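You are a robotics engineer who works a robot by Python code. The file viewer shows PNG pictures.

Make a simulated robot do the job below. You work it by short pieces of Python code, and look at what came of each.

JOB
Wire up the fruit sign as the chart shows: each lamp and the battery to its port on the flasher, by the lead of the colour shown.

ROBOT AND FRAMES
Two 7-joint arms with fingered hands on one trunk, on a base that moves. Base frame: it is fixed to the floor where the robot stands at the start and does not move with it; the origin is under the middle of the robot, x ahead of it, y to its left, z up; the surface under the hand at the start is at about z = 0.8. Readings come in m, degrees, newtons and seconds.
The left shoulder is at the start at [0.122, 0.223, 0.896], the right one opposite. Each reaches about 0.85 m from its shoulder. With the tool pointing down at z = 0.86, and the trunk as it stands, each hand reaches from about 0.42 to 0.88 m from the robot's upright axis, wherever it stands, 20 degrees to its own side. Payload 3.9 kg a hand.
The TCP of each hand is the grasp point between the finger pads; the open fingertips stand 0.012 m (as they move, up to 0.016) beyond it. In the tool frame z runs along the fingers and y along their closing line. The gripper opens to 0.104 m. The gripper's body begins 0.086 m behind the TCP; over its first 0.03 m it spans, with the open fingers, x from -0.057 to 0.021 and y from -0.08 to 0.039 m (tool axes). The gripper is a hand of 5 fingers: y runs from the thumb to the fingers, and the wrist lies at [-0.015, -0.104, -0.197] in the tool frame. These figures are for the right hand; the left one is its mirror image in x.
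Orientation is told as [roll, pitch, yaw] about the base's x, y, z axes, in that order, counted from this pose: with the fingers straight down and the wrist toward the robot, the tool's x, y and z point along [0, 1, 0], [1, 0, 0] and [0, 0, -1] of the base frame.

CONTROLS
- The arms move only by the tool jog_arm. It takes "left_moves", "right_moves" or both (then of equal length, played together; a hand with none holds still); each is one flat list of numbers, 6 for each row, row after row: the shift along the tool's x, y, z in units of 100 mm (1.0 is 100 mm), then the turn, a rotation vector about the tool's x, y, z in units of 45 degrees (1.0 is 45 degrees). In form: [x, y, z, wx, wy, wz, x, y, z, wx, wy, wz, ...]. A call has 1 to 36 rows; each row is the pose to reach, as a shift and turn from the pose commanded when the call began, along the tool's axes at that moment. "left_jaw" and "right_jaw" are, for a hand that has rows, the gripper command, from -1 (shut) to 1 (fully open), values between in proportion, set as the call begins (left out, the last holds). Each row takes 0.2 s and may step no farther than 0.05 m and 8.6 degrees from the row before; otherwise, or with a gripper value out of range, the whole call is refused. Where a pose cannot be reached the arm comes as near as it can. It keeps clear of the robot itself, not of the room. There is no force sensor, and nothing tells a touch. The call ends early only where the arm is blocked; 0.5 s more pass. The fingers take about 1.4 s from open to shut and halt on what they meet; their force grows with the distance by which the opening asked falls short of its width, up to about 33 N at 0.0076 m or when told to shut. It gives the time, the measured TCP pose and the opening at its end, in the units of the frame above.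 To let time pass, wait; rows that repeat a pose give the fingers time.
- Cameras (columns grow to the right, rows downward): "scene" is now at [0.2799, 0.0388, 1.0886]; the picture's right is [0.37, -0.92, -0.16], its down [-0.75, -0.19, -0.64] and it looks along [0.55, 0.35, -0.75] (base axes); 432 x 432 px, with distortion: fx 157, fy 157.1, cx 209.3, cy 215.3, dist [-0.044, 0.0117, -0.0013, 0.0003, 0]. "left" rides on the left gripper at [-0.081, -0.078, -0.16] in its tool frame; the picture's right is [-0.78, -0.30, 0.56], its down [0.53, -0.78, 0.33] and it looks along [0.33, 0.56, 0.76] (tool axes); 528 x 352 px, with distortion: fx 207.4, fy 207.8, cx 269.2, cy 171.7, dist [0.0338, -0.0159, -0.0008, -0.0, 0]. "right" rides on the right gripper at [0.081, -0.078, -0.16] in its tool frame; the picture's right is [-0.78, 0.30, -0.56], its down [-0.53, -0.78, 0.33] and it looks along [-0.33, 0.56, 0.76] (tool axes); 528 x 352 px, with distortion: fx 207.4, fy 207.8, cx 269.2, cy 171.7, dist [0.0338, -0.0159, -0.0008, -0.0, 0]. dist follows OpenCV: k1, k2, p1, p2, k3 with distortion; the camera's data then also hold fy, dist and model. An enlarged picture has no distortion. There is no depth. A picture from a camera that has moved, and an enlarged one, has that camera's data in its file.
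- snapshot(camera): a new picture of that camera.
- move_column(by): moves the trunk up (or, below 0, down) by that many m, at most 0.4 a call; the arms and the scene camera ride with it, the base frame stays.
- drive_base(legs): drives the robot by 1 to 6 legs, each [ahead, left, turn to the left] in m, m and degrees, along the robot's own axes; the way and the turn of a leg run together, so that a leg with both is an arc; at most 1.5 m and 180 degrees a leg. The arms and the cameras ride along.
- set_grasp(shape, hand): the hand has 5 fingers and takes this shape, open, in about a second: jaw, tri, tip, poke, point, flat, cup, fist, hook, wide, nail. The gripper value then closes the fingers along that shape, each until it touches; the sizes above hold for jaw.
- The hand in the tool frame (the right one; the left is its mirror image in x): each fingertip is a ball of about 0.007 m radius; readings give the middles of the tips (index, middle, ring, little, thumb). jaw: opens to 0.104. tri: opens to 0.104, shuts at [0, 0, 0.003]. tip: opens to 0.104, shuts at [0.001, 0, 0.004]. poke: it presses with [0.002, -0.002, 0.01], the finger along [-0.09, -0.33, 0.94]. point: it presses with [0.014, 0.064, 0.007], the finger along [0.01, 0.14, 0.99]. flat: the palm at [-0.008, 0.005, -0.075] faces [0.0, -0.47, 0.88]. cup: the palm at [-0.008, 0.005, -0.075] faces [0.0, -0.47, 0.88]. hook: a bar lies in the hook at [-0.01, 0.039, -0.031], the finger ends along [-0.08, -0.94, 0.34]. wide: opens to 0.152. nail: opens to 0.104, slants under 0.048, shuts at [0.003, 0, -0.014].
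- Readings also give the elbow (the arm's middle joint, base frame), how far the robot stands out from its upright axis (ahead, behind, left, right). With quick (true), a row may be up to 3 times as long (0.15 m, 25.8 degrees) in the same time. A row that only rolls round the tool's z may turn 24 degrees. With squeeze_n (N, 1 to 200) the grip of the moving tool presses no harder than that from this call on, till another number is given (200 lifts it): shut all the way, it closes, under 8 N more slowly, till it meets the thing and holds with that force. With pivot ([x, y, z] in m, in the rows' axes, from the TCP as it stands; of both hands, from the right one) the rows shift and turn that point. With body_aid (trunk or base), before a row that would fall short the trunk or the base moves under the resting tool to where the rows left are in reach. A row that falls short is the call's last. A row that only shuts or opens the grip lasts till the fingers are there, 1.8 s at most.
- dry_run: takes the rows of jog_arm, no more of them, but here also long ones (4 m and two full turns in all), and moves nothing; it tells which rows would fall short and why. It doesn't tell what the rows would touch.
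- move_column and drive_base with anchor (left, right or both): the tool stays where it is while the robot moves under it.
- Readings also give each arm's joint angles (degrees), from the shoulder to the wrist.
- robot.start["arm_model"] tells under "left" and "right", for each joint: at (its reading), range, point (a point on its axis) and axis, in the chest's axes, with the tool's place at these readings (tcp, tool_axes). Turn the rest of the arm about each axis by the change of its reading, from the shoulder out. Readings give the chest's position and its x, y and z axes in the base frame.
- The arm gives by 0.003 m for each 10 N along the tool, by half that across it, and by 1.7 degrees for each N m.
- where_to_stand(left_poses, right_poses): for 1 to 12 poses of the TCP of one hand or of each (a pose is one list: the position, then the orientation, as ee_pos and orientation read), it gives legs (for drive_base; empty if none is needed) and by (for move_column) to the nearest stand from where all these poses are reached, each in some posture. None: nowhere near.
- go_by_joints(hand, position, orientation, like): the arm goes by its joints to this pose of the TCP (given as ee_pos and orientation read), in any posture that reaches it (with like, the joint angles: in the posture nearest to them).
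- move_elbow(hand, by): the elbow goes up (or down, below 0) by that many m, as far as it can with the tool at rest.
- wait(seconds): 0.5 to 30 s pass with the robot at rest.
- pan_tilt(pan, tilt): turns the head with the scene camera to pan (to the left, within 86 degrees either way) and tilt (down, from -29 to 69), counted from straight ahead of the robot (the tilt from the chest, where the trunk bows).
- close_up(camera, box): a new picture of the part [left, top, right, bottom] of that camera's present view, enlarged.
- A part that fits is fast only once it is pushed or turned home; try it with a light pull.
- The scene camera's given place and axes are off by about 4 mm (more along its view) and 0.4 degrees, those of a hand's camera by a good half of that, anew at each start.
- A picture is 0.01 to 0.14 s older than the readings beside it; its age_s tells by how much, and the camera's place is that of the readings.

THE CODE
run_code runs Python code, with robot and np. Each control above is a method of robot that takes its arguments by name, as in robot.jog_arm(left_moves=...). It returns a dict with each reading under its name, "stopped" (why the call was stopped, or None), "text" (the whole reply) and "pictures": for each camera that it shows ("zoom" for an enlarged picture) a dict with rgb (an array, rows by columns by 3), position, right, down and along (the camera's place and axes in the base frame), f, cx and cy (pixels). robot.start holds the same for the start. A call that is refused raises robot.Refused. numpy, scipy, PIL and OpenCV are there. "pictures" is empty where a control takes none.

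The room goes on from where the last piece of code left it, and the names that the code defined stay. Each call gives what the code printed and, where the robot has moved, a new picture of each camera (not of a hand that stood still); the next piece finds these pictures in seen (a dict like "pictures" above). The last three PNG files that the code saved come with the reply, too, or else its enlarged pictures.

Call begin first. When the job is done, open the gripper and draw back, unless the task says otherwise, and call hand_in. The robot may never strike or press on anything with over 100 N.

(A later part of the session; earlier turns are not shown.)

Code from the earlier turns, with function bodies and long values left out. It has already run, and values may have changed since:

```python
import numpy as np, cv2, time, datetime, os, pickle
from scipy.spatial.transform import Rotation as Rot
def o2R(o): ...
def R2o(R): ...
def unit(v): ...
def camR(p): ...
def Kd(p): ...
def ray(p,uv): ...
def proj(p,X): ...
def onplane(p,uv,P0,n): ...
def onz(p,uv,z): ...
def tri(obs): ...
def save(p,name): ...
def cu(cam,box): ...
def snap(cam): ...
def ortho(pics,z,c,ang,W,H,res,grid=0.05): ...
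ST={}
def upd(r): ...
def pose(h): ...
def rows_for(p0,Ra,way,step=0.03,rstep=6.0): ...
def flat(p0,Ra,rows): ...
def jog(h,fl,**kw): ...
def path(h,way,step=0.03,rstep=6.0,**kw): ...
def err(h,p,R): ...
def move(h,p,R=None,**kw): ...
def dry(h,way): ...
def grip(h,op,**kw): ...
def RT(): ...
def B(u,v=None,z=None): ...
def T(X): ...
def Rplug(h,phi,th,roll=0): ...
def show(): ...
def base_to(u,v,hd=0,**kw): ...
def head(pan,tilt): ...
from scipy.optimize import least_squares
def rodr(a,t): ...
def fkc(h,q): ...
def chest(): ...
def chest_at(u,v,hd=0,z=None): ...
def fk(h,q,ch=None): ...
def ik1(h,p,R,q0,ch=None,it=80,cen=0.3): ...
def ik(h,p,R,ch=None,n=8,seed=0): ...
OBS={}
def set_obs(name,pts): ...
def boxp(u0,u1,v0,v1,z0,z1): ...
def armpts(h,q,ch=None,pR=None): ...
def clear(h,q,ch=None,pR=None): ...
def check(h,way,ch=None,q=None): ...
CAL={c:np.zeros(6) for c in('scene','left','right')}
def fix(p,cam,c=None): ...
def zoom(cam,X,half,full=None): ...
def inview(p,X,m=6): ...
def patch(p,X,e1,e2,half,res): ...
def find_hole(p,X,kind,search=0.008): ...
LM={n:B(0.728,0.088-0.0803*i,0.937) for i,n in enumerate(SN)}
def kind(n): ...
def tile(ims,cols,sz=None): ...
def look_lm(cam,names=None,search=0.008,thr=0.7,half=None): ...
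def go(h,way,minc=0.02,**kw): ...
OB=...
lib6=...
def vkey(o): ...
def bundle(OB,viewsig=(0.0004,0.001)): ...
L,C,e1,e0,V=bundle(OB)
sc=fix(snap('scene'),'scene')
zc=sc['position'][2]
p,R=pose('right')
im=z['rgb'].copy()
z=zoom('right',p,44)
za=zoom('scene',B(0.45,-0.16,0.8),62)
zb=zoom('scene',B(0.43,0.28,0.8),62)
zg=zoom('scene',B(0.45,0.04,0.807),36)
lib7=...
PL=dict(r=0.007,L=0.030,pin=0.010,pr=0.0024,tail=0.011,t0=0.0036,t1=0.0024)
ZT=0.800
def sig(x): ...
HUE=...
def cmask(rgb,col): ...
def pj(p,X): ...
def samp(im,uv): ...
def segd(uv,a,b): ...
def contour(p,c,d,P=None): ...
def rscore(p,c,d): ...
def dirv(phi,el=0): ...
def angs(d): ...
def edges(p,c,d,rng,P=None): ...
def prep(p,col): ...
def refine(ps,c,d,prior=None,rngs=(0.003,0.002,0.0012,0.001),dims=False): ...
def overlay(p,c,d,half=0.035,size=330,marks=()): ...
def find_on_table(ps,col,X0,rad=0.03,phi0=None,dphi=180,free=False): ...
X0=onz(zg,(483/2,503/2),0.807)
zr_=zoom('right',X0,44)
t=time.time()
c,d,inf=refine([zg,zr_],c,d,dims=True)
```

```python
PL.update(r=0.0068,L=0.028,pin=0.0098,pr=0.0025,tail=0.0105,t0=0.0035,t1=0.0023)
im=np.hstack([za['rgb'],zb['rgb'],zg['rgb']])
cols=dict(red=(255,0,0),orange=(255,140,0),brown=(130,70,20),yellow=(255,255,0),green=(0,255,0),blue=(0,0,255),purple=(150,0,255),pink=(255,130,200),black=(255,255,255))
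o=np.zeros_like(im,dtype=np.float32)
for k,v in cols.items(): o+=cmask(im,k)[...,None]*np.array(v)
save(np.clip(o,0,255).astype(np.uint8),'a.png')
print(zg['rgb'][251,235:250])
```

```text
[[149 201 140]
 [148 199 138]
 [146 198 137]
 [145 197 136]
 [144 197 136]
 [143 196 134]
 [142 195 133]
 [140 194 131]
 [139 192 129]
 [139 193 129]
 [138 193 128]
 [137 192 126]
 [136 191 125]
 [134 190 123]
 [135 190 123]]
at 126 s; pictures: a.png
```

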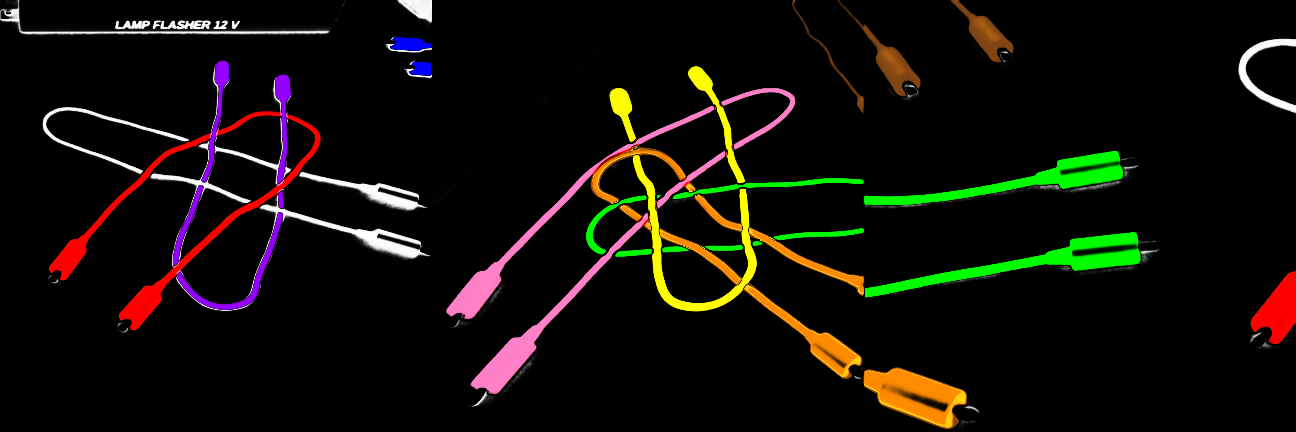

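```python
lib8=r'''
HUE.update(green=(117,19,0.25,0.12,2),orange=(22,10,0.5,0.45,2),purple=(275,20,0.3,0.12,2),blue=(225,16,0.36,0.2,2),red=(358,12,0.45,0.2,2))
def prep(p,col):
    M=cmask(p['rgb'],col); k=int(p['f']/p.get('dist0',0.3)*0.004)//2*2+1
    p['M']=cv2.morphologyEx(M,cv2.MORPH_CLOSE,cv2.getStructuringElement(cv2.MORPH_ELLIPSE,(k,k))); p['G']=cv2.GaussianBlur(p['rgb'],(0,0),0.7).astype(np.float32); return p
def occs():
    out=[]
    for h in('left','right'):
        p,R=pose(h); t=np.array(ST[h+'_fingertips']); s=1 if h=='right' else -1; W=lambda x:p+R@x
        i1=t[0]+[0.002*s,0.016,-0.024]; t1=t[4]+[0.001*s,-0.012,-0.026]
        out+=[(W(t[0]),W(i1),0.0095),(W(t[4]),W(t1),0.0115),(W(t1),W(np.array([0.004*s,-0.04,-0.08])),0.017),(W(i1),W(np.array([0.01*s,0.025,-0.08])),0.012)]
    return out
def zoomp(cam,X,half_m=0.05,full=None):
    full=full or snap(cam); f=fix(full,cam); X=np.array(X); Xm=X.mean(0) if X.ndim>1 else X; D=(Xm-f['position'])@f['along']
    z=zoom(cam,X,max(36 if cam=='scene' else 44,half_m/D*f['f']),full); z['dist0']=D; z['occ']=occs(); return z
def settle(h,p,R,tol=0.0005,rtol=0.4,n=4,**kw):
    for i in range(n):
        e,a=err(h,p,R)
        if np.linalg.norm(e)<tol*1000 and np.linalg.norm(a)<rtol: break
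        move(h,p,R,step=0.01,**kw)
    return err(h,p,R)
PIN=np.array([0,0,0.0035])
def sx(h): return np.array([1 if h=='right' else -1,1,1.])
def grasp_pose(h,c,phi,th,back=0.002,dz=0.0007):
    R=Rplug(h,phi,th); return c-dirv(phi)*back+[0,0,dz]-R@PIN,R
def hover_pose(h,c,phi,th,dist=0.06):
    p,R=grasp_pose(h,c,phi,th); return p+R@unit(np.array([0.081,-0.078,-0.16])*sx(h))*dist-dirv(phi)*0.025,R
'''
open('lib8.py','w').write(lib8); exec(lib8)
zp=zoomp('scene',B(0.62,-0.24,0.807),0.09)
for X0 in (B(0.635,-0.215,0.807),B(0.61,-0.27,0.807)):
    c,d,inf=find_on_table([zp],'purple',X0,rad=0.025); print(T(c),angs(d),inf)
c,d,inf=find_on_table([zp],'purple',B(0.635,-0.215,0.807),rad=0.025)
ph=angs(d)[0]; hp=hover_pose('right',c,ph,40)
grip('right',0.034)
go('right',[(B(0.5,-0.15,1.05),Rplug('right',20,40)),hp]); show()
z=zoomp('right',c); c,d,inf=find_on_table([z],'purple',c,phi0=ph,dphi=15); print(T(c),angs(d),inf)
save(overlay(z,c,d,size=500),'a.png')
```

```text
[ 0.6393 -0.2215  0.8068] (np.float64(-17.32989089642867), np.float64(0.09972424671822812)) {'n': [39], 'med': 0.073, 'sc': [0.56], 'blob': 1}
[ 0.6129 -0.2739  0.8068] (np.float64(161.3047110841205), np.float64(-0.07810760926961906)) {'n': [40], 'med': 0.087, 'sc': [0.57], 'blob': 1}
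left T [0.4203 0.3286 1.077 ] o [-44.8, 0.0, 53.1] open 0.0976 q [145.4, 70.2, -65.8, 99.4, 92.3, -88.7, 78.9] elb [0.1077 0.531  0.9744]
right T [ 0.6034 -0.1862  0.8626] o [39.8, -0.1, -84.2] open 0.0339 q [141.3, 10.8, -117.1, 69.8, -103.7, 105.0, -12.1] elb [ 0.2913 -0.2673  1.0427]
base T [-0.1218  0.0013] 0.10000000000000142 chest [-0.0322  0.0016  0.912 ] trav [-0.05, 0.341] t 135.7
[ 0.6403 -0.2219  0.8068] (np.float64(-17.54486088493178), np.float64(-0.001144255252205734)) {'n': [46], 'med': 0.133, 'sc': [0.71], 'blob': 1}
at 136 s; pictures: scene, right, a.png
```

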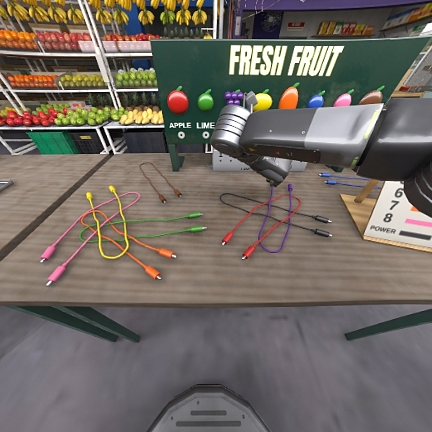

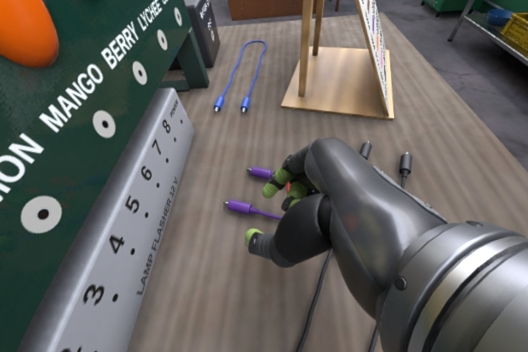

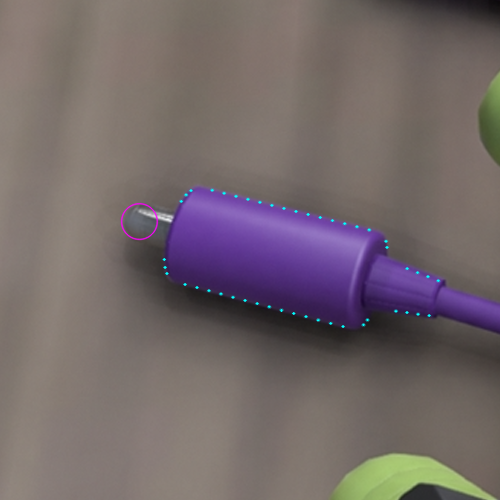

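```python
lib9=r'''
CAMT=np.array([0.081,-0.078,-0.16]); CAMR={}
for h in('left','right'):
    pp=robot.start['pictures'][h]; CAMR[h]=o2R(robot.start[h+'_orientation']).T@camR(pp)
def campose(h,p,R): return p+R@(CAMT*sx(h)),R@CAMR[h]
def handpts(h,p,R):
    return [(p+R@(np.array(x)*sx(h)),r) for x,r in [([0,0.012,0.003],0.012),([0,-0.012,0.003],0.012),([-0.04,0.025,-0.04],0.015),([-0.015,0.025,-0.035],0.015),([0.004,-0.03,-0.04],0.014),([0.004,-0.04,-0.085],0.02),([-0.017,-0.02,-0.10],0.042),([-0.015,-0.07,-0.155],0.045),([-0.015,-0.104,-0.197],0.05),([0.081,-0.078,-0.16],0.025)]]
def view_search(hv,X,ho,pRo,qo=None,N=4000,seed=0,top=25,ch=None):
    """pose of hand hv whose camera sees X, while hand ho stands at pRo"""
    rs=np.random.RandomState(seed); sg=1 if hv=='left' else -1; oth=handpts(ho,*pRo); co=campose(ho,*pRo)[0]
    if qo is not None: oth=oth+[(Y,r) for n,Y,r in armpts(ho,qo,ch) if n=='fore']
    OP=np.array([o[0] for o in oth]);OR=np.array([o[1] for o in oth]); cand=[]; q0=np.array(ST[hv+'_joint angles'])
    for i in range(N):
        ph,th,ro=sg*rs.uniform(-110,-10),rs.uniform(30,85),sg*rs.uniform(-30,60); R=Rplug(hv,ph,th,ro); Rc=R@CAMR[hv]
        px=np.array([sg*rs.uniform(70,190),rs.uniform(-110,90),207.]); D=rs.uniform(0.3,0.45); w=Rc@unit(px); cam=X-w*D; p=cam-R@(CAMT*sx(hv))
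        hp=handpts(hv,p,R); HP=np.array([o[0] for o in hp]);HRr=np.array([o[1] for o in hp]); Tp=T(HP)
        if (Tp[:,2]-HRr).min()<0.85 or min(((Tp@E[:,:3].T+E[:,3]).max(1)-HRr).min() for E in OBS.values())<0.03: continue
        if (np.linalg.norm(HP[:,None]-OP[None],axis=2)-HRr[:,None]-OR[None]).min()<0.06: continue
        t=np.clip((OP[4:]-cam)@w,0,D); vis=(np.linalg.norm(OP[4:]-cam-t[:,None]*w,axis=1)-OR[4:]).min()
        if vis<0.02: continue
        tw=T(w); az=np.degrees(np.arctan2(abs(tw[1]),tw[0])); el=np.degrees(np.arcsin(-tw[2]))
        cand.append((abs(az-62)*0.7+max(el,8)+D*60,ph,th,ro,p,R,az,el,D))
    cand.sort(key=lambda c:c[0]); out=[]
    for c in cand[:top*4]:
        q,e,m=ik1(hv,c[4],c[5],q0,ch,it=30)
        if e<0.002 and m>4 and clear(hv,q,ch)[0]>0.03: out.append(c+(q,))
        if len(out)>=3: break
    return out
'''
open('lib9.py','w').write(lib9); exec(lib9)
gp=grasp_pose('right',LM['p6']-dirv(0)*0.027,0,40)
qo=ik1('right',*gp,ST['right_joint angles'])[0]
t=time.time(); vs=view_search('left',LM['p6'],'right',gp,qo); print(time.time()-t)
for v in vs: print(np.round(v[:4]),T(v[4]),np.round(v[6:9],2),v[9].round(),T(fk('left',v[9])[2][3]))
```

```text
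1.1862459182739258
[ 59. -74.  46. -26.] [0.5973 0.0009 0.8809] [63.17 34.23  0.4 ] [119.  22. -71.  69.  86. -71.  88.] [0.3108 0.3289 0.9313]
[ 59. -91.  45. -26.] [0.5787 0.029  0.8778] [65.32 32.    0.42] [117.  23. -67.  62.  98. -77.  63.] [0.3093 0.3349 0.9246]
[ 62. -44.  41. -19.] [ 0.6619 -0.0204  0.876 ] [64.05 40.56  0.34] [122.   8. -76.  57.  64. -77. 115.] [0.3244 0.2492 0.9522]
at 136 s; pictures: none, as the robot has not moved
```

```python
go('left',[(B(0.52,0.2,1.0),Rplug('left',-80,45,-10)),(B(0.58,0.06,0.88),Rplug('left',-88,45,-26))])
upd(robot.wait(seconds=0.5))
z1=zoomp('right',c); z2=zoomp('left',c); c2,d2,inf=find_on_table([z1,z2],'purple',c,phi0=ph,dphi=15,free=True); print(T(c2),angs(d2),inf)
c,d,inf=find_on_table([z1],'purple',c,phi0=ph,dphi=15); print(T(c),angs(d),inf)
ph=angs(d)[0]; gp=grasp_pose('right',c,ph,40)
go('right',[(gp[0]+[0,0,0.025],gp[1])],minc=0.0); print(settle('right',gp[0]+[0,0,0.02],gp[1]))
z1=zoomp('right',c); z2=zoomp('left',c); c2,d2,inf=find_on_table([z1,z2],'purple',c,phi0=ph,dphi=15,free=True); print(T(c2),angs(d2),inf)
p,R=pose('right'); tips=[p+R@np.array(ST['right_fingertips'][i]) for i in(0,4)]
save(tile([overlay(z,c2,d2,size=500,half=0.045,marks=tips) for z in (z1,z2)],2),'a.png'); show()
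```

```text
[ 0.6383 -0.2237  0.8031] (np.float64(-16.589121580925177), np.float64(1.7907501508516388)) {'n': [48, 36], 'med': 0.152, 'sc': [0.76, 0.54], 'blob': 1}
[ 0.6387 -0.2223  0.8068] (np.float64(-17.58256169803968), np.float64(0.00020416161374224595)) {'n': [46], 'med': 0.154, 'sc': [0.71], 'blob': 1}
(array([ 1.2435, -1.167 ,  0.8156]), array([-0.3889, -0.1369, -0.1171]))
[ 0.6391 -0.2235  0.8037] (np.float64(-16.042493352566062), np.float64(3.5397945268857)) {'n': [22, 18], 'med': 0.091, 'sc': [0.31, 0.31], 'blob': 1}
left T [0.5814 0.0609 0.8833] o [-45.4, 25.8, 24.5] open 0.0976 q [121.9, 28.7, -74.6, 65.1, 104.0, -73.4, 63.9] elb [0.2948 0.3653 0.9413]
right T [ 0.6354 -0.2225  0.831 ] o [40.1, -0.4, -84.7] open 0.0339 q [138.3, 12.0, -120.6, 65.0, -106.3, 99.4, -14.7] elb [ 0.3002 -0.2712  1.0193]
base T [-0.1218  0.0013] 0.10000000000000142 chest [-0.0303  0.0017  0.908 ] trav [-0.05, 0.341] t 146.3
at 147 s; pictures: scene, right, left, a.png
```

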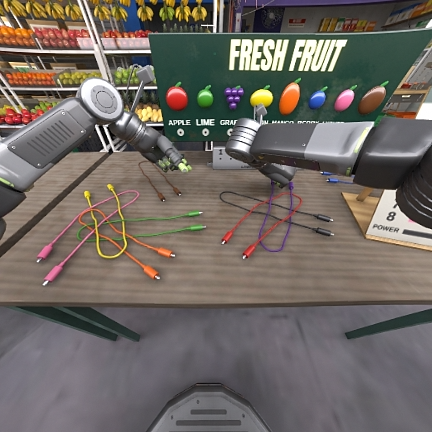

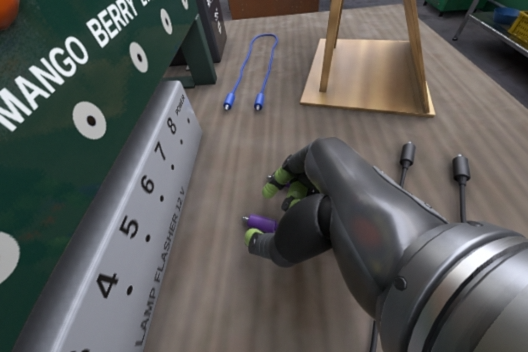

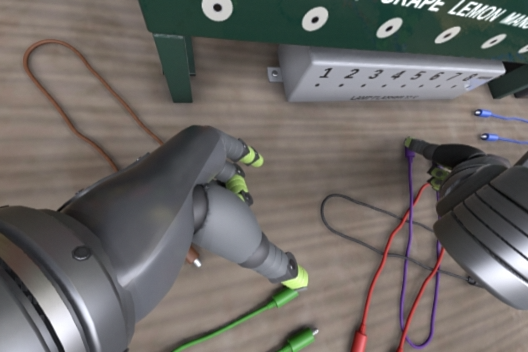

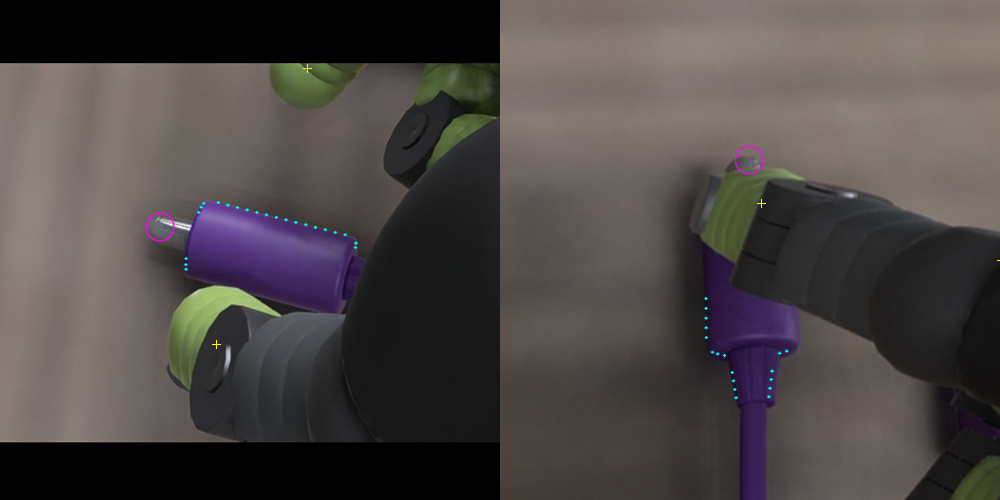

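```python
tgt=gp[0]+[0,0,0.02]
def pe(s): 
    e,a=err('right',tgt,gp[1]); print(s,T(e).round(2),T(a).round(2),ST['right_joint angles'],ST['chest position'],ST['clock'])
pe('now')
for i in range(2): upd(robot.wait(seconds=0.5)); pe('wait')
for i in range(2): jog('right',[0]*6); pe('zero')
p0,Ra=pose('right')
for dv in ([0,0,1],[0,0,1],[0,0,-1],[0,0,-1],[0,1,0],[0,1,0],[0,-1,0],[0,-1,0],[1,0,0],[-1,0,0]):
    jog('right',list(Ra.T@B(np.array(dv))*0.01)+[0,0,0]); pe(dv)
```

```text
now [ 0.69 -1.56  0.82] [-0.41  0.03 -0.12] [138.3, 12.0, -120.6, 65.0, -106.3, 99.4, -14.7] [-0.0285, -0.0103, 0.908] 146.3
wait [ 0.98 -1.9   0.42] [-0.51  0.06  0.08] [138.2, 12.0, -120.6, 64.9, -106.3, 99.4, -14.7] [-0.0284, -0.0103, 0.9079] 149.2
wait [ 0.89 -1.86  0.42] [-0.51  0.06  0.08] [138.2, 12.0, -120.6, 64.9, -106.3, 99.4, -14.7] [-0.0284, -0.0103, 0.9079] 149.7
zero [ 0.89 -1.86  0.42] [-0.51  0.06  0.08] [138.2, 12.0, -120.6, 64.9, -106.3, 99.4, -14.7] [-0.0284, -0.0103, 0.9079] 150.0
zero [ 0.89 -1.86  0.42] [-0.51  0.06  0.08] [138.2, 12.0, -120.6, 64.9, -106.3, 99.4, -14.7] [-0.0284, -0.0103, 0.9079] 150.3
[0, 0, 1] [ 0.89 -1.86  0.42] [-0.51  0.06  0.08] [138.2, 12.0, -120.6, 64.9, -106.3, 99.4, -14.7] [-0.0284, -0.0103, 0.9079] 150.6
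[0, 0, 1] [ 1.27 -2.24  3.22] [-0.51  0.06  0.08] [138.4, 12.1, -120.6, 64.8, -106.3, 99.4, -15.0] [-0.0284, -0.0103, 0.908] 151.1
[0, 0, -1] [ 1.4  -2.19  1.92] [-0.51  0.06  0.08] [138.2, 12.0, -120.6, 64.7, -106.3, 99.4, -14.9] [-0.0284, -0.0102, 0.9079] 151.7
[0, 0, -1] [ 1.4  -2.19  2.02] [-0.51  0.06  0.08] [138.3, 12.0, -120.6, 64.7, -106.3, 99.4, -14.9] [-0.0284, -0.0103, 0.908] 152.0
[0, 1, 0] [ 1.6  -1.73  1.82] [-0.51  0.06  0.08] [138.2, 11.9, -120.6, 64.6, -106.3, 99.4, -14.9] [-0.0284, -0.0103, 0.908] 152.5
[0, 1, 0] [ 0.09 -0.66  1.12] [-0.51  0.06  0.08] [138.2, 11.8, -120.6, 64.8, -106.3, 99.5, -14.7] [-0.0284, -0.0102, 0.908] 153.0
[0, -1, 0] [ 0.19 -0.7   1.02] [-0.51  0.06  0.08] [138.2, 11.8, -120.6, 64.8, -106.3, 99.5, -14.7] [-0.0284, -0.0103, 0.9079] 153.3
[0, -1, 0] [ 0.78 -0.84  0.32] [-0.38  0.12 -0.02] [138.2, 12.0, -120.6, 64.8, -106.4, 99.3, -14.8] [-0.0284, -0.0103, 0.9079] 153.7
[1, 0, 0] [ 0.97 -0.38  0.82] [-0.41  0.03  0.08] [138.2, 11.9, -120.6, 64.7, -106.4, 99.4, -14.9] [-0.0284, -0.0103, 0.908] 154.2
[-1, 0, 0] [ 0.2  -0.92  0.82] [-0.41  0.03  0.08] [138.3, 12.1, -120.6, 65.0, -106.4, 99.4, -14.7] [-0.0284, -0.0103, 0.908] 154.8
at 155 s; pictures: scene
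```

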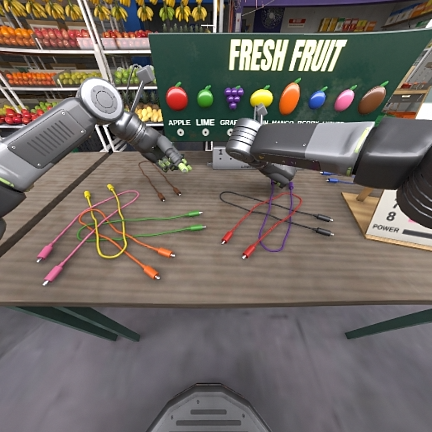

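```python
lib10=r'''
FILLED={}
def detect(z,names=None,search=0.005,thr=0.8):
    out=[]
    for n in (names or LM):
        if n in FILLED: continue
        m=0.006 if kind(n)=='p' else 0.012
        if not all(inview(z,LM[n]+o,1) for o in(B(0,m,m),B(0,-m,m),B(0,m,-m),B(0,-m,-m))): continue
        uv,sc,im=find_hole(z,LM[n],kind(n),search)
        if sc>thr: out.append((n,uv,sc))
    return out
def reg(zs,search=0.005,sp=0.001,sr=0.003,names=None):
    """shift the cameras of these pictures (one camera, one rest) so that the holes fit"""
    obs=[(z,n,uv) for z in zs for n,uv,sc in detect(z,names,search)]
    if not obs: return zs,dict(n=0)
    o0=np.array(zs[0]['position']); rs=[ray(z,uv) for z,n,uv in obs]; O=np.array([r[0] for r in rs]);D=np.array([r[1] for r in rs]);X=np.array([LM[n] for z,n,uv in obs])
    def res(x):
        d=Rot.from_rotvec(x[3:]).apply(D); w=X-(O+x[:3]); return w-d*(w*d).sum(1)[:,None]
    s=least_squares(lambda x:np.r_[res(x).ravel()/0.0001,x[:3]/sp,x[3:]/sr],np.zeros(6),x_scale=0.001,loss='soft_l1',f_scale=2.5); x=s.x; Rr=Rot.from_rotvec(x[3:]).as_matrix(); out=[]
    for z in zs:
        q=dict(z); q.update(position=z['position']+x[:3],right=Rr@z['right'],down=Rr@z['down'],along=Rr@z['along']); out.append(q)
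    return out,dict(n=len(obs),names=[o[1] for o in obs],t=x[:3],R=Rr,o=o0,rms=round(float(np.sqrt((res(x)**2).sum(1).mean()))*1000,2))
def regX(inf,X): return X if inf['n']==0 else inf['R']@(X-inf['o'])+inf['o']+inf['t']
'''
open('lib10.py','w').write(lib10); exec(lib10)
def true_e(s):
    z=fix(cu('right',[70,60,230,280]),'right'); zz,inf=reg([z]); raw=z['raw']
    tcp=raw['position']-(Rot.from_matrix(camR(raw)).as_matrix()@CAMR['right'].T)@CAMT
    print(s,'read',T(err('right',tgt,gp[1])[0]).round(2),'campose',T((tcp-tgt)*1000).round(2),'true',T((regX(inf,tcp)-tgt)*1000).round(2),inf['n'],inf['rms'])
true_e('now'); true_e('now')
for dv in ([0,0,1],[0,0,1],[0,0,1],[0,0,-1],[0,0,-1],[0,0,-1],[0,1,0],[0,1,0],[0,1,0],[0,-1,0],[0,-1,0],[0,-1,0],[1,0,0],[1,0,0],[-1,0,0],[-1,0,0]):
    jog('right',(list(Ra.T@B(np.array(dv))*0.01)+[0,0,0])*3); true_e(dv)
```

```text
now read [ 0.2  -0.92  0.82] campose [ 0.24 -3.55  0.28] true [ 1.22 -2.37  0.42] 6 0.02
now read [ 0.2  -0.92  0.82] campose [ 0.24 -3.55  0.28] true [ 1.23 -2.37  0.42] 6 0.02
[0, 0, 1] read [ 0.74 -1.69  0.12] campose [ 0.67 -3.62  1.41] true [ 1.42 -1.96  1.27] 6 0.01
[0, 0, 1] read [ 0.74 -1.69  0.12] campose [ 0.6  -3.58  1.41] true [ 1.45 -1.94  1.24] 6 0.02
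[0, 0, 1] read [ 0.69 -0.8   2.42] campose [ 0.13 -2.11  3.65] true [ 0.98 -2.27  3.1 ] 6 0.02
[0, 0, -1] read [ 0.09 -1.96  4.12] campose [ 1.35 -3.5   3.19] true [ 1.56 -2.04  2.35] 6 0.01
[0, 0, -1] read [ 1.79 -1.27  0.22] campose [ 2.3  -3.09  0.53] true [ 2.15 -2.17  0.64] 6 0.02
[0, 0, -1] read [ 1.37 -0.98  1.62] campose [ 1.41 -1.53  1.78] true [ 1.45 -1.21  0.35] 6 0.02
[0, 1, 0] read [ 1.62 -0.65  1.52] campose [ 1.63 -1.17  1.56] true [ 1.71 -0.87  0.21] 6 0.01
[0, 1, 0] read [0.72 0.82 1.42] campose [0.65 0.8  2.04] true [1.86 0.76 0.98] 6 0.03
[0, 1, 0] read [-0.37  1.82  0.62] campose [1.69 0.51 1.33] true [1.42 1.53 0.41] 6 0.02
[0, -1, 0] read [-0.12  1.39  0.22] campose [ 1.9  -0.03  1.04] true [1.65 1.07 0.08] 6 0.02
[0, -1, 0] read [ 1.74 -0.37  0.22] campose [ 1.22 -0.09  0.82] true [ 1.91 -0.53 -0.23] 6 0.02
[0, -1, 0] read [ 1.07 -1.18  1.62] campose [-0.1  -2.62  1.53] true [ 1.39 -1.77  0.58] 6 0.03
[1, 0, 0] read [ 0.5  -2.78 -0.18] campose [ 1.73 -2.39 -0.18] true [ 1.81 -1.97 -0.2 ] 6 0.02
[1, 0, 0] read [ 3.44 -1.21  0.52] campose [ 2.79 -2.11  0.42] true [ 3.07 -1.4  -0.47] 6 0.02
[-1, 0, 0] read [ 1.25 -2.02  0.32] campose [ 2.79 -2.72  0.7 ] true [ 2.3  -2.18  0.43] 6 0.02
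[-1, 0, 0] read [ 0.13 -2.63  0.32] campose [ 1.11 -1.97 -0.08] true [ 1.59 -1.64  0.13] 6 0.02
at 172 s; pictures: scene, 297_zoom.png, 299_zoom.png, 301_zoom.png
```

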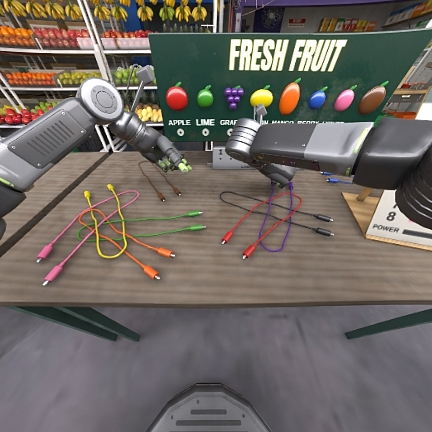

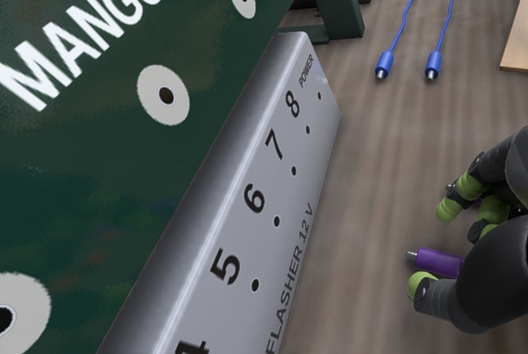

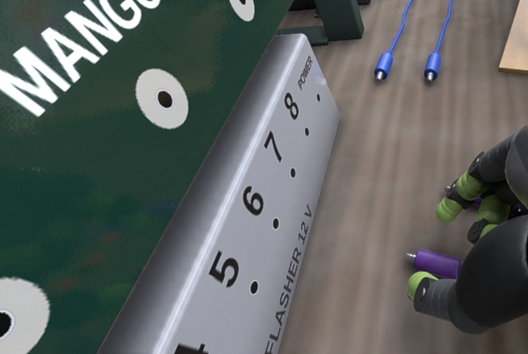

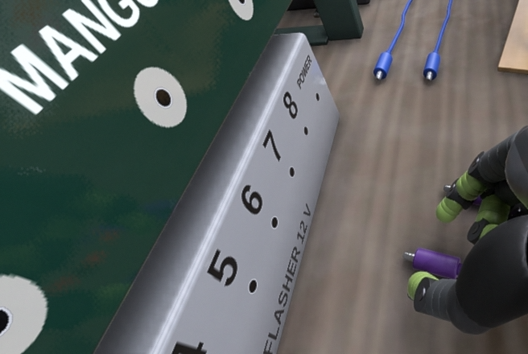

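```python
for h in('left','right'):
    r=robot.snapshot(camera=h); p=r['pictures'][h]
    if h+'_ee_pos' in r:
        R=o2R(r[h+'_orientation']); print(R.T@(p['position']-np.array(r[h+'_ee_pos'])), np.degrees(Rot.from_matrix((R.T@camR(p))@CAMR[h].T).as_rotvec()))
    else: print(r.keys())
src=lib6.replace("(x[:nL]-x0[:nL])/0.05]","(x[:nL]-x0[:nL])/0.05,(np.linalg.norm(x[3*names.index('apple'):][:3]-x[3*names.index('coconut'):][:3])-0.574)/0.0001]")
exec(src)
L2,C2,e1,e0,V=bundle(OB,(0.0008,0.0015))
for n in ['apple','coconut','p1','p9','batt']: print(n,T(L2[n]))
for c_ in C2: print(c_,C2[c_][:3]*1000,np.degrees(C2[c_][3:]))
print(e1.mean(),e0.mean())
print(CAMR)
```

```text
dict_keys(['stopped', 'text', 'taken', 'pictures'])
dict_keys(['stopped', 'text', 'taken', 'pictures'])
apple [0.731  0.0905 0.9353]
coconut [ 0.7315 -0.4835  0.9353]
p1 [ 0.7311 -0.0445  0.8451]
p9 [ 0.7313 -0.3486  0.8452]
batt [ 0.7319 -0.6565  0.8452]
scene [ 4.1081  0.1569 -1.1746] [0.0535 0.175  0.1237]
left [2.5748 4.3381 3.8255] [ 0.1709 -0.1091 -0.036 ]
right [ 2.3113 -2.3521 -5.8474] [-0.1325  0.0088  0.2942]
0.038949806017941596 0.6278524548977111
{'left': array([[-0.777 ,  0.5336,  0.3339],
       [-0.2959, -0.778 ,  0.5542],
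       [ 0.5556,  0.3318,  0.7625]]), 'right': array([[-0.7745, -0.5368, -0.3346],
       [ 0.2963, -0.7751,  0.5581],
       [-0.5589,  0.333 ,  0.7594]])}
at 174 s; pictures: none, as the robot has not moved
```

```python
LM.update(L2); CAL.update(C2); TA=23.05
Mx=np.diag([-1,1,1.]); avg=Rot.from_matrix((CAMR['right']+Mx@CAMR['left']@Mx)/2).as_matrix(); CAMR['right']=avg; CAMR['left']=Mx@avg@Mx
lib11=r'''
def tcp_of(z):
    h=z['cam']; R=Rot.from_matrix(camR(z)).as_matrix()@Rot.from_rotvec(CAL[h][3:]).as_matrix().T@CAMR[h].T
    return z['position']-R@(CAMT*sx(h)+CAMR[h]@CAL[h][:3]),R
def rel(h,frm,way,step=0.01,rstep=5,hold=2,**kw):
    rows=rows_for(frm[0],frm[1],way,step,rstep); rows=rows+[rows[-1]]*hold
    assert len(rows)<=36
    return jog(h,flat(frm[0],frm[1],rows),**kw)
def shift(h,dv,step=0.01,**kw):
    p,R=pose(h); return rel(h,(p,R),[(p+np.array(dv),R)],step,**kw)
def wide_reg(cam,full=None,names=None,search=0.005,half=95):
    full=full or snap(cam); f=fix(full,cam)
    ns=sorted([n for n in (names or LM) if n not in FILLED and inview(f,LM[n],12)],key=lambda n:np.linalg.norm(LM[n]-f['position']-f['along']*0.2))[:8]
    if len(ns)<2: return None
    return zoom(cam,[LM[n] for n in ns],44,full)
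'''
open('lib11.py','w').write(lib11); exec(lib11)
def two(col,c,cams=('right','left')):
    zs=[];infs=[]
    for cam in cams:
        full=snap(cam); z=zoomp(cam,c,0.04,full); w=wide_reg(cam,full); zz,inf=reg([z,w] if w else [z]); zs.append(prep(zz[0],col)); infs.append(inf)
    return zs,infs
zs,infs=two('purple',c); print([(i['n'],i['rms'],i['t']*1000) for i in infs])
c2,d2,inf=find_on_table(zs,'purple',c,phi0=ph,dphi=15,free=True); print(T(c2),angs(d2),inf)
c,d,inf=find_on_table(zs[:1],'purple',c,phi0=ph,dphi=15); print(T(c),angs(d),inf)
gp=grasp_pose('right',c,ph,40); cur=tcp_of(zs[0]); print(T(gp[0]-cur[0]))
rel('right',cur,[(gp[0]+[0,0,0.012],gp[1]),gp],step=0.006)
zs,infs=two('purple',c); cur=tcp_of(zs[0]); print('err',T(cur[0]-gp[0])*1000)
tips=[cur[0]+cur[1]@np.array(ST['right_fingertips'][i]) for i in(0,4)]
save(tile([overlay(z,c,d,size=450,half=0.04,marks=tips) for z in zs],2),'a.png')
```

```text
[(6, 0.02, array([-0.208 ,  0.1945,  0.7252])), (8, 0.02, array([1.1289, 0.3761, 0.751 ]))]
[ 0.6383 -0.2213  0.8083] (np.float64(-15.95359564361748), np.float64(3.817730310363578)) {'n': [20, 14], 'med': 0.034, 'sc': [0.29, 0.26], 'blob': 1}
[ 0.6385 -0.222   0.8068] (np.float64(-17.52813950198234), np.float64(0.0008947096268309846)) {'n': [20], 'med': 0.015, 'sc': [0.29], 'blob': 1}
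[-0.0007  0.0028 -0.0207]
err [-0.0717  0.2491  1.7043]
at 180 s; pictures: scene, right, a.png
```

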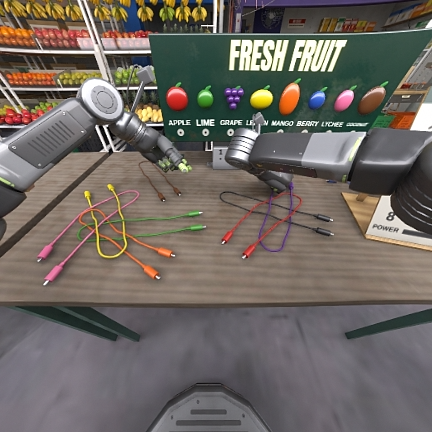

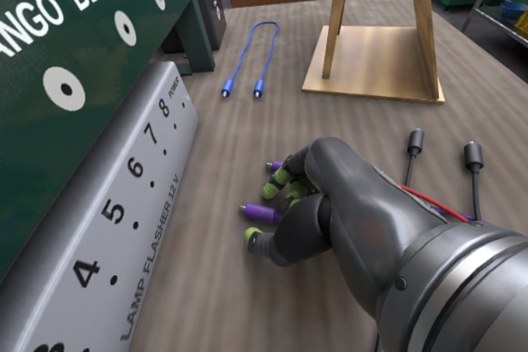

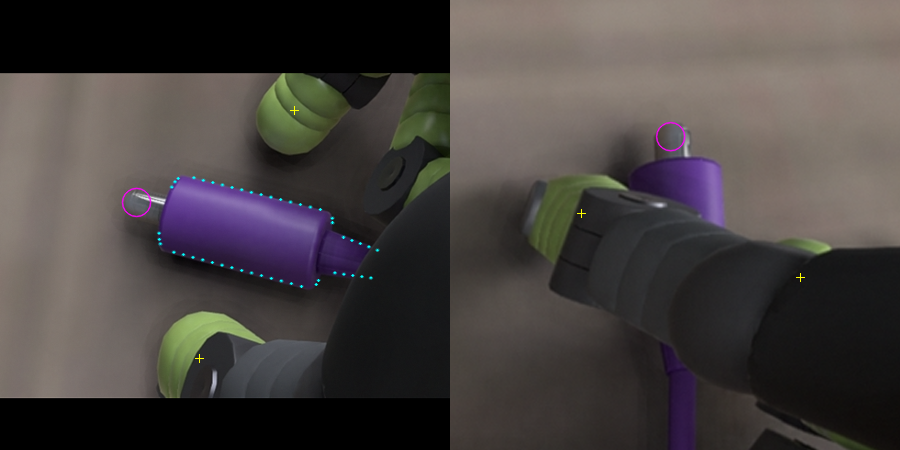

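```python
r=grip('right',0,squeeze_n=20); print(ST['right_opening'],ST['right_fingertips'],ST['clock'])
upd(robot.wait(seconds=0.5)); print(ST['right_opening'],ST['right_fingertips'])
z0=zoomp('right',c,0.04)
shift('right',[0,0,0.04],0.008); print(ST['right_opening'],ST['right_fingertips'])
p,R=pose('right'); c=p+R@PIN+d*0.002
zs,infs=two('purple',c); print([(i['n'],i['rms']) for i in infs])
c,d,inf=refine(zs,c,d); print(T(c),angs(d),inf)
cur=tcp_of(zs[0]); print('in tool',cur[1].T@(c-cur[0])*1000,cur[1].T@d)
save(tile([overlay(z,c,d,size=450,half=0.04) for z in zs],2),'a.png')
```

```text
0.014 [[0.0013, 0.0141, 0.004], [-0.0085, -0.0039, -0.0467], [-0.0249, -0.007, -0.0549], [-0.0357, -0.0083, -0.0625], [0.0012, -0.0139, 0.0031]] 183.4
0.0104 [[0.0015, 0.01, 0.0042], [-0.0098, -0.0031, -0.0507], [-0.0256, -0.0069, -0.058], [-0.0364, -0.0078, -0.0638], [0.0016, -0.0123, 0.0019]]
0.0107 [[0.0013, 0.0112, 0.0035], [-0.0078, -0.0026, -0.0575], [-0.0254, -0.0044, -0.0655], [-0.037, -0.0044, -0.0704], [0.0016, -0.0123, 0.0019]]
[(7, 0.03), (8, 0.02)]
[ 0.6372 -0.2214  0.8452] (np.float64(-13.742485875016879), np.float64(2.4607796049415813)) {'n': [12, 3], 'med': 0.045}
in tool [-0.4191 -0.3949  5.695 ] [ 0.7933 -0.0603  0.6058]
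at 187 s; pictures: scene, right, a.png
```

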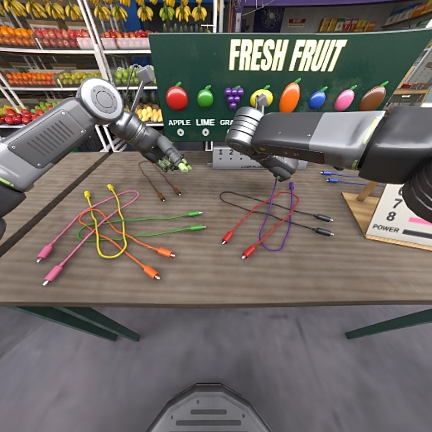

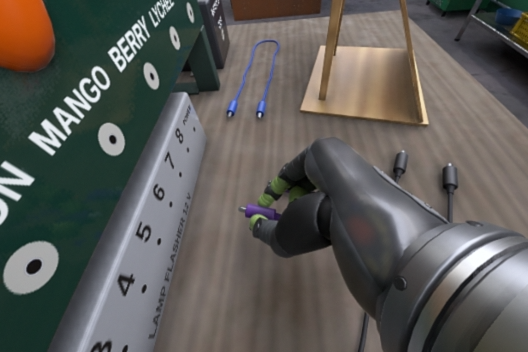

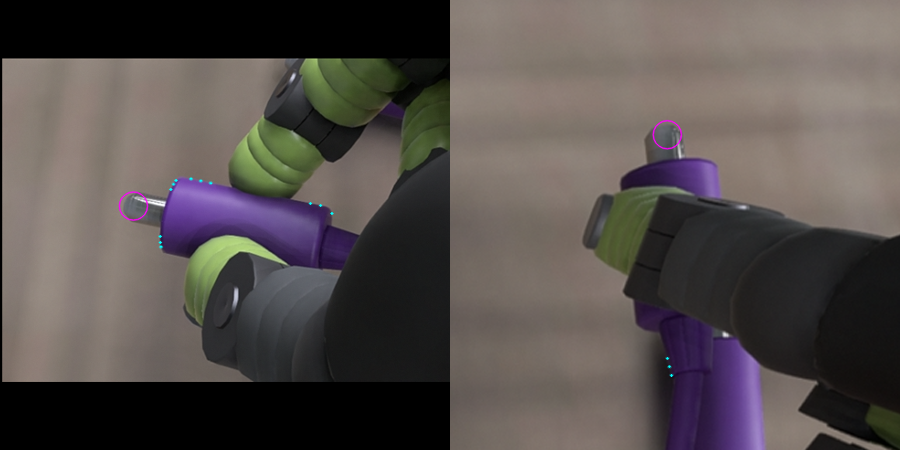

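```python
lib7=lib7.replace("""t=np.minimum((Q-p['position'])@V.T,ln[None]); ds=np.linalg.norm(Q[:,None]-p['position']-t[...,None]*V[None],axis=2).min(0); keep&=ds>rad""",
"""t=(Q-p['position'])@V.T; ds=np.linalg.norm(Q[:,None]-p['position']-t[...,None]*V[None],axis=2); ds[t>ln[None]-0.001]=9; keep&=ds.min(0)>rad""")
import re
exec(lib7[lib7.index('def contour'):lib7.index('def rscore')])
lib12=r'''
def occs(pR=None,hs=('left','right')):
    out=[]
    for h in hs:
        p,R=pR if pR is not None else pose(h); t=np.array(ST[h+'_fingertips']); s=1 if h=='right' else -1; W=lambda x:p+R@x
        i1=t[0]+[0.002*s,0.016,-0.024]; t1=t[4]+[0.001*s,-0.012,-0.026]
        out+=[(W(t[0]),W(i1),0.008),(W(t[4]),W(t1),0.0098),(W(t1),W(np.array([0.004*s,-0.04,-0.08])),0.0135)]
    return out
TIP=PL['L']/2+PL['pin']
HELD={}
def measure(h,col,cams=None,show_=True,marks=(),search=0.005,coarse=True):
    """plug held by hand h, from registered pictures; gives centre, axis and the tool pose"""
    cams=cams or (h,'left' if h=='right' else 'right'); ct,dt=HELD[h]; p,R=pose(h); c=p+R@ct; zs=[];infs=[]
    for cam in cams:
        full=snap(cam); z=zoomp(cam,c+R@dt*0.006,0.04,full); w=wide_reg(cam,full); zz,inf=reg([z,w] if w else [z],search); zs.append(prep(zz[0],col)); infs.append(inf)
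    cur=tcp_of(zs[0]); p,R=cur; c=p+R@ct; d=R@dt
    for z in zs: z['occ']=occs(cur,(h,))
    if coarse:
        piv=p+R@PIN; best=None
        for a in np.arange(-30,31,5):
            Rr=Rot.from_rotvec(R[:,1]*np.radians(a)).as_matrix()
            for s in(-0.003,0,0.003):
                c2,d2=piv+Rr@(c-piv)+Rr@d*s,Rr@d; sc=sum(rscore(z,c2,d2) for z in zs)-abs(a)*0.001
                if best is None or sc>best[0]: best=(sc,c2,d2)
        _,c,d=best
    t=np.array(ST[h+'_fingertips']); mid=p+R@((t[0]+t[4])/2)
    pr=lambda c,d:list(np.cross(mid-c,d)/0.002)+[(d@R[:,1])/0.06]
    c,d,inf=refine(zs,c,d,pr,rngs=(0.0025,0.0015,0.001,0.0008)); HELD[h]=(R.T@(c-p),R.T@d)
    inf['reg']=[(i['n'],i.get('rms')) for i in infs]
    if show_: save(tile([overlay(z,c,d,size=420,half=0.032,marks=marks) for z in zs],len(zs)),'a.png')
    LAST.update(zs=zs,c=c,d=d,cur=cur,infs=infs)
    return c,d,cur,inf
LAST={}
def tool_for(h,hole,gap,R=None,roll=None):
    """tool pose that puts the pin's tip gap before the hole, axis along the normal"""
    ct,dt=HELD[h]; R=pose(h)[1] if R is None else R; n=dirv(0); d=R@dt; ax=np.cross(d,n); a=np.arctan2(np.linalg.norm(ax),d@n)
    R=Rot.from_rotvec(unit(ax)*a).as_matrix()@R if a>1e-6 else R
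    return LM[hole]-n*gap-R@(ct+dt*TIP),R
def report(h,hole,c,d,inf):
    e=T(c+d*TIP-LM[hole])*1000; print('%s tip-hole u %.2f v %.2f z %.2f | yaw %.1f pitch %.1f | tool %s %s | %s open %.4f'%(hole,*e,*angs(d),(HELD[h][0]*1000).round(1),HELD[h][1].round(2),inf,ST[h+'_opening'])); return e
'''
open('lib12.py','w').write(lib12); exec(lib12)
HELD['right']=(cur[1].T@(c-cur[0]),cur[1].T@d)
c,d,cur,inf=measure('right','purple'); report('right','p6',c,d,inf)
tp=tool_for('right','p6',0.015,Rplug('right',0,40)); print(check('right',[tp]))
rel('right',cur,[tp],step=0.015)
c,d,cur,inf=measure('right','purple',marks=[LM['p6']]); report('right','p6',c,d,inf)
```

```text
p6 tip-hole u -70.51 v 5.29 z -0.07 | yaw -20.1 pitch 0.7 | tool [ 0.2 -0.4  6.5] [0.77 0.05 0.63] | {'n': [25, 17], 'med': 0.075, 'reg': [(7, 0.03), (8, 0.02)]} open 0.0107
((0.037, 'cam', 'lamps'), np.float64(0.0), 20, array([ 138.,   18., -117.,   63., -114.,   83.,  -36.]))
p6 tip-hole u -15.84 v 1.56 z -0.43 | yaw 4.8 pitch 1.3 | tool [-0.8 -0.2  6.4] [ 0.79 -0.04  0.61] | {'n': [25, 22], 'med': 0.062, 'reg': [(7, 0.12), (12, 0.06)]} open 0.0101
at 192 s; pictures: scene, right, a.png
```

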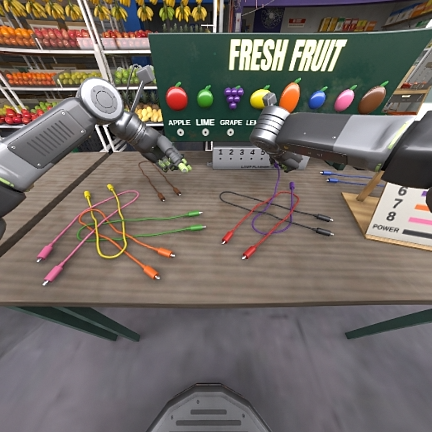

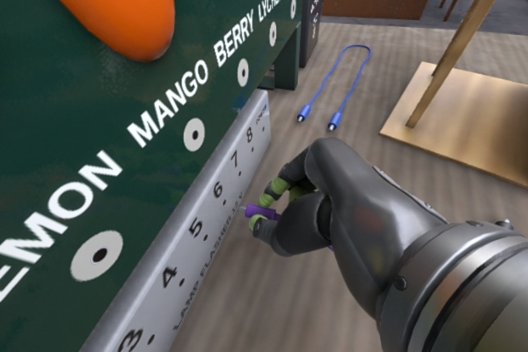

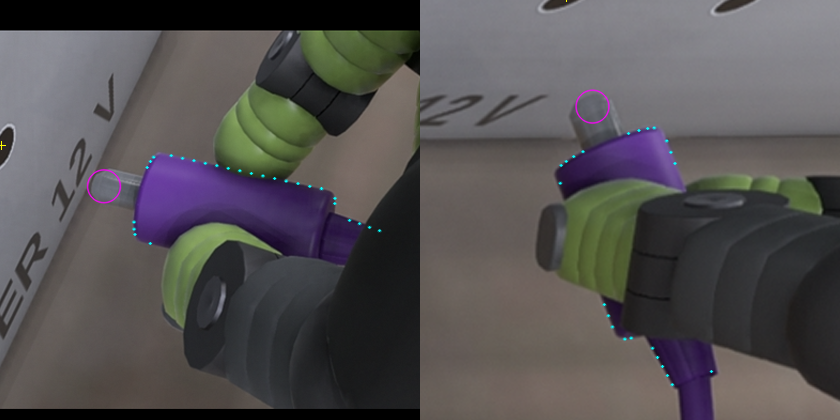

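```python
def ov2(p,c,d,half=0.022,size=640,off=0.002):
    k=p['f']/((c-p['position'])@p['along']); u0=pj(p,c+d*off); sc=size/(2*half*k); A=np.array([[sc,0,size/2-sc*u0[0]],[0,sc,size/2-sc*u0[1]]])
    im=cv2.warpAffine(p['rgb'],A,(size,size),flags=cv2.INTER_CUBIC); im=np.clip((im/255.)**0.75*255*1.1,0,255).astype(np.uint8); tf=lambda uv:tuple(int(round(x*16)) for x in (A[:,:2]@uv+A[:,2]))
    S,O,N,K=contour(p,c,d)
    for uv in pj(p,c+S[:,None]*d+O): cv2.circle(im,tf(uv),18,(0,255,255),-1,cv2.LINE_AA,4)
    for uv in p['E']: cv2.circle(im,tf(uv),14,(255,255,0),-1,cv2.LINE_AA,4)
    n=unit(np.cross(d,c-p['position']))
    for s in np.linspace(0.015,TIP,5):
        for sg in(1,-1): cv2.circle(im,tf(pj(p,c+d*s+sg*n*PL['pr'])),18,(255,0,0),-1,cv2.LINE_AA,4)
    return im
save(tile([ov2(z,c,d,0.027) for z in LAST['zs']],2),'a.png')
```

```text
at 192 s; pictures: a.png
```

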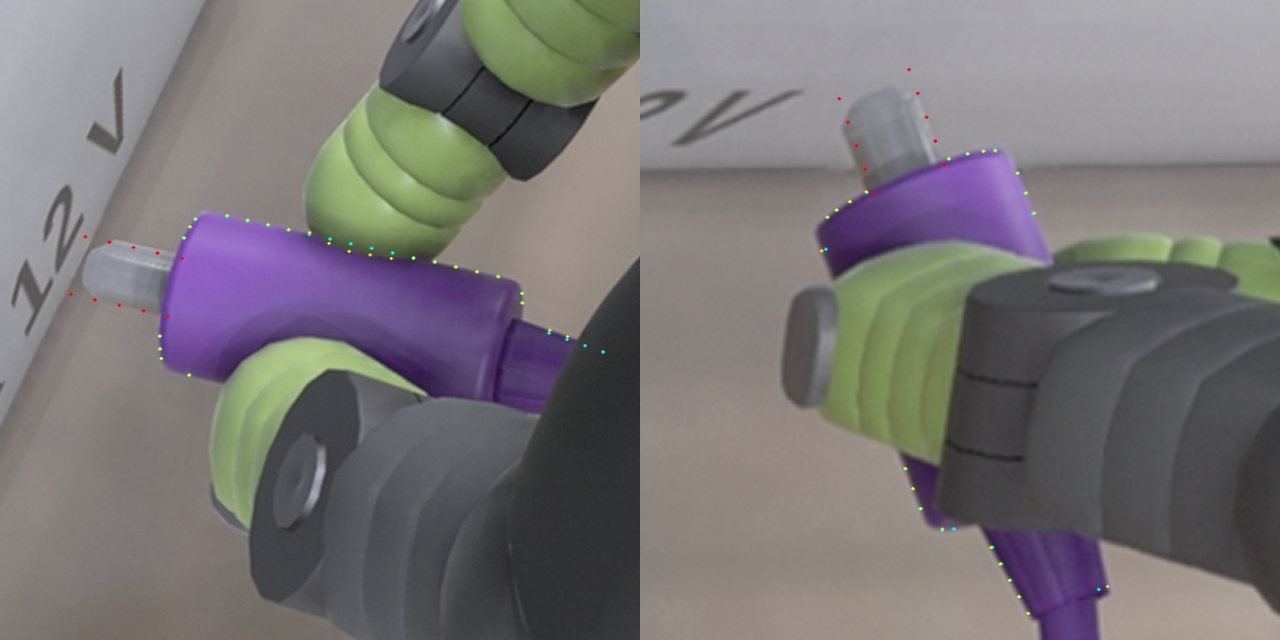

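```python
PL.update(pin=0.009,pr=0.00275); TIP=PL['L']/2+PL['pin']
def servo(h,col,hole,gap,tol=0.45,atol=2.0,n=6,first=True,**kw):
    c,d,cur=LAST['c'],LAST['d'],LAST['cur']
    for i in range(n):
        yaw,pit=angs(d); tp=tool_for(h,hole,gap,cur[1])
        if np.hypot(yaw,pit)<atol: 
            tp=(cur[0]+(LM[hole]-dirv(0)*gap)-(c+d*TIP),cur[1])
        rel(h,cur,[tp],step=0.006,rstep=3)
        c,d,cur,inf=measure(h,col,marks=[LM[hole]],coarse=False,**kw); e=report(h,hole,c,d,inf)
        if np.hypot(e[1],e[2])<tol and abs(e[0]+gap*1000)<1.5 and np.hypot(*angs(d))<atol*1.3: return True
    return False
print(servo('right','purple','p6',0.008,tol=1.0,n=3))
print(servo('right','purple','p6',0.0025))
```

```text
p6 tip-hole u -7.62 v -0.24 z 0.20 | yaw -1.4 pitch -0.1 | tool [-0.2 -0.4  6.3] [ 0.79 -0.01  0.61] | {'n': [26, 22], 'med': 0.116, 'reg': [(7, 0.12), (12, 0.05)]} open 0.0108
True
p6 tip-hole u -2.52 v 0.58 z -0.84 | yaw -0.9 pitch 0.1 | tool [-0.5 -0.5  6.5] [ 0.79 -0.02  0.61] | {'n': [26, 21], 'med': 0.057, 'reg': [(7, 0.13), (12, 0.05)]} open 0.0107
p6 tip-hole u -2.59 v 0.09 z 0.53 | yaw -0.9 pitch -0.2 | tool [-0.7 -0.4  6.7] [ 0.79 -0.02  0.62] | {'n': [25, 21], 'med': 0.068, 'reg': [(7, 0.11), (12, 0.05)]} open 0.0096
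p6 tip-hole u -2.20 v -0.58 z 0.32 | yaw -0.8 pitch -0.1 | tool [-0.5 -0.4  6.4] [ 0.79 -0.02  0.62] | {'n': [25, 21], 'med': 0.072, 'reg': [(7, 0.13), (12, 0.06)]} open 0.0097
p6 tip-hole u -2.21 v -0.59 z 0.34 | yaw -1.0 pitch -0.2 | tool [-0.5 -0.4  6.4] [ 0.79 -0.02  0.62] | {'n': [25, 21], 'med': 0.08, 'reg': [(7, 0.12), (12, 0.06)]} open 0.0097
p6 tip-hole u -2.64 v 0.98 z 0.40 | yaw -0.6 pitch 0.4 | tool [-0.4 -0.5  6.3] [ 0.79 -0.03  0.61] | {'n': [25, 21], 'med': 0.114, 'reg': [(7, 0.16), (12, 0.05)]} open 0.0097
p6 tip-hole u -2.55 v -1.17 z -0.41 | yaw -2.3 pitch -0.1 | tool [-0.3 -0.4  6.6] [0.79 0.   0.62] | {'n': [23, 22], 'med': 0.101, 'reg': [(7, 0.14), (12, 0.06)]} open 0.0097
False
at 208 s; pictures: scene, right, a.png
```

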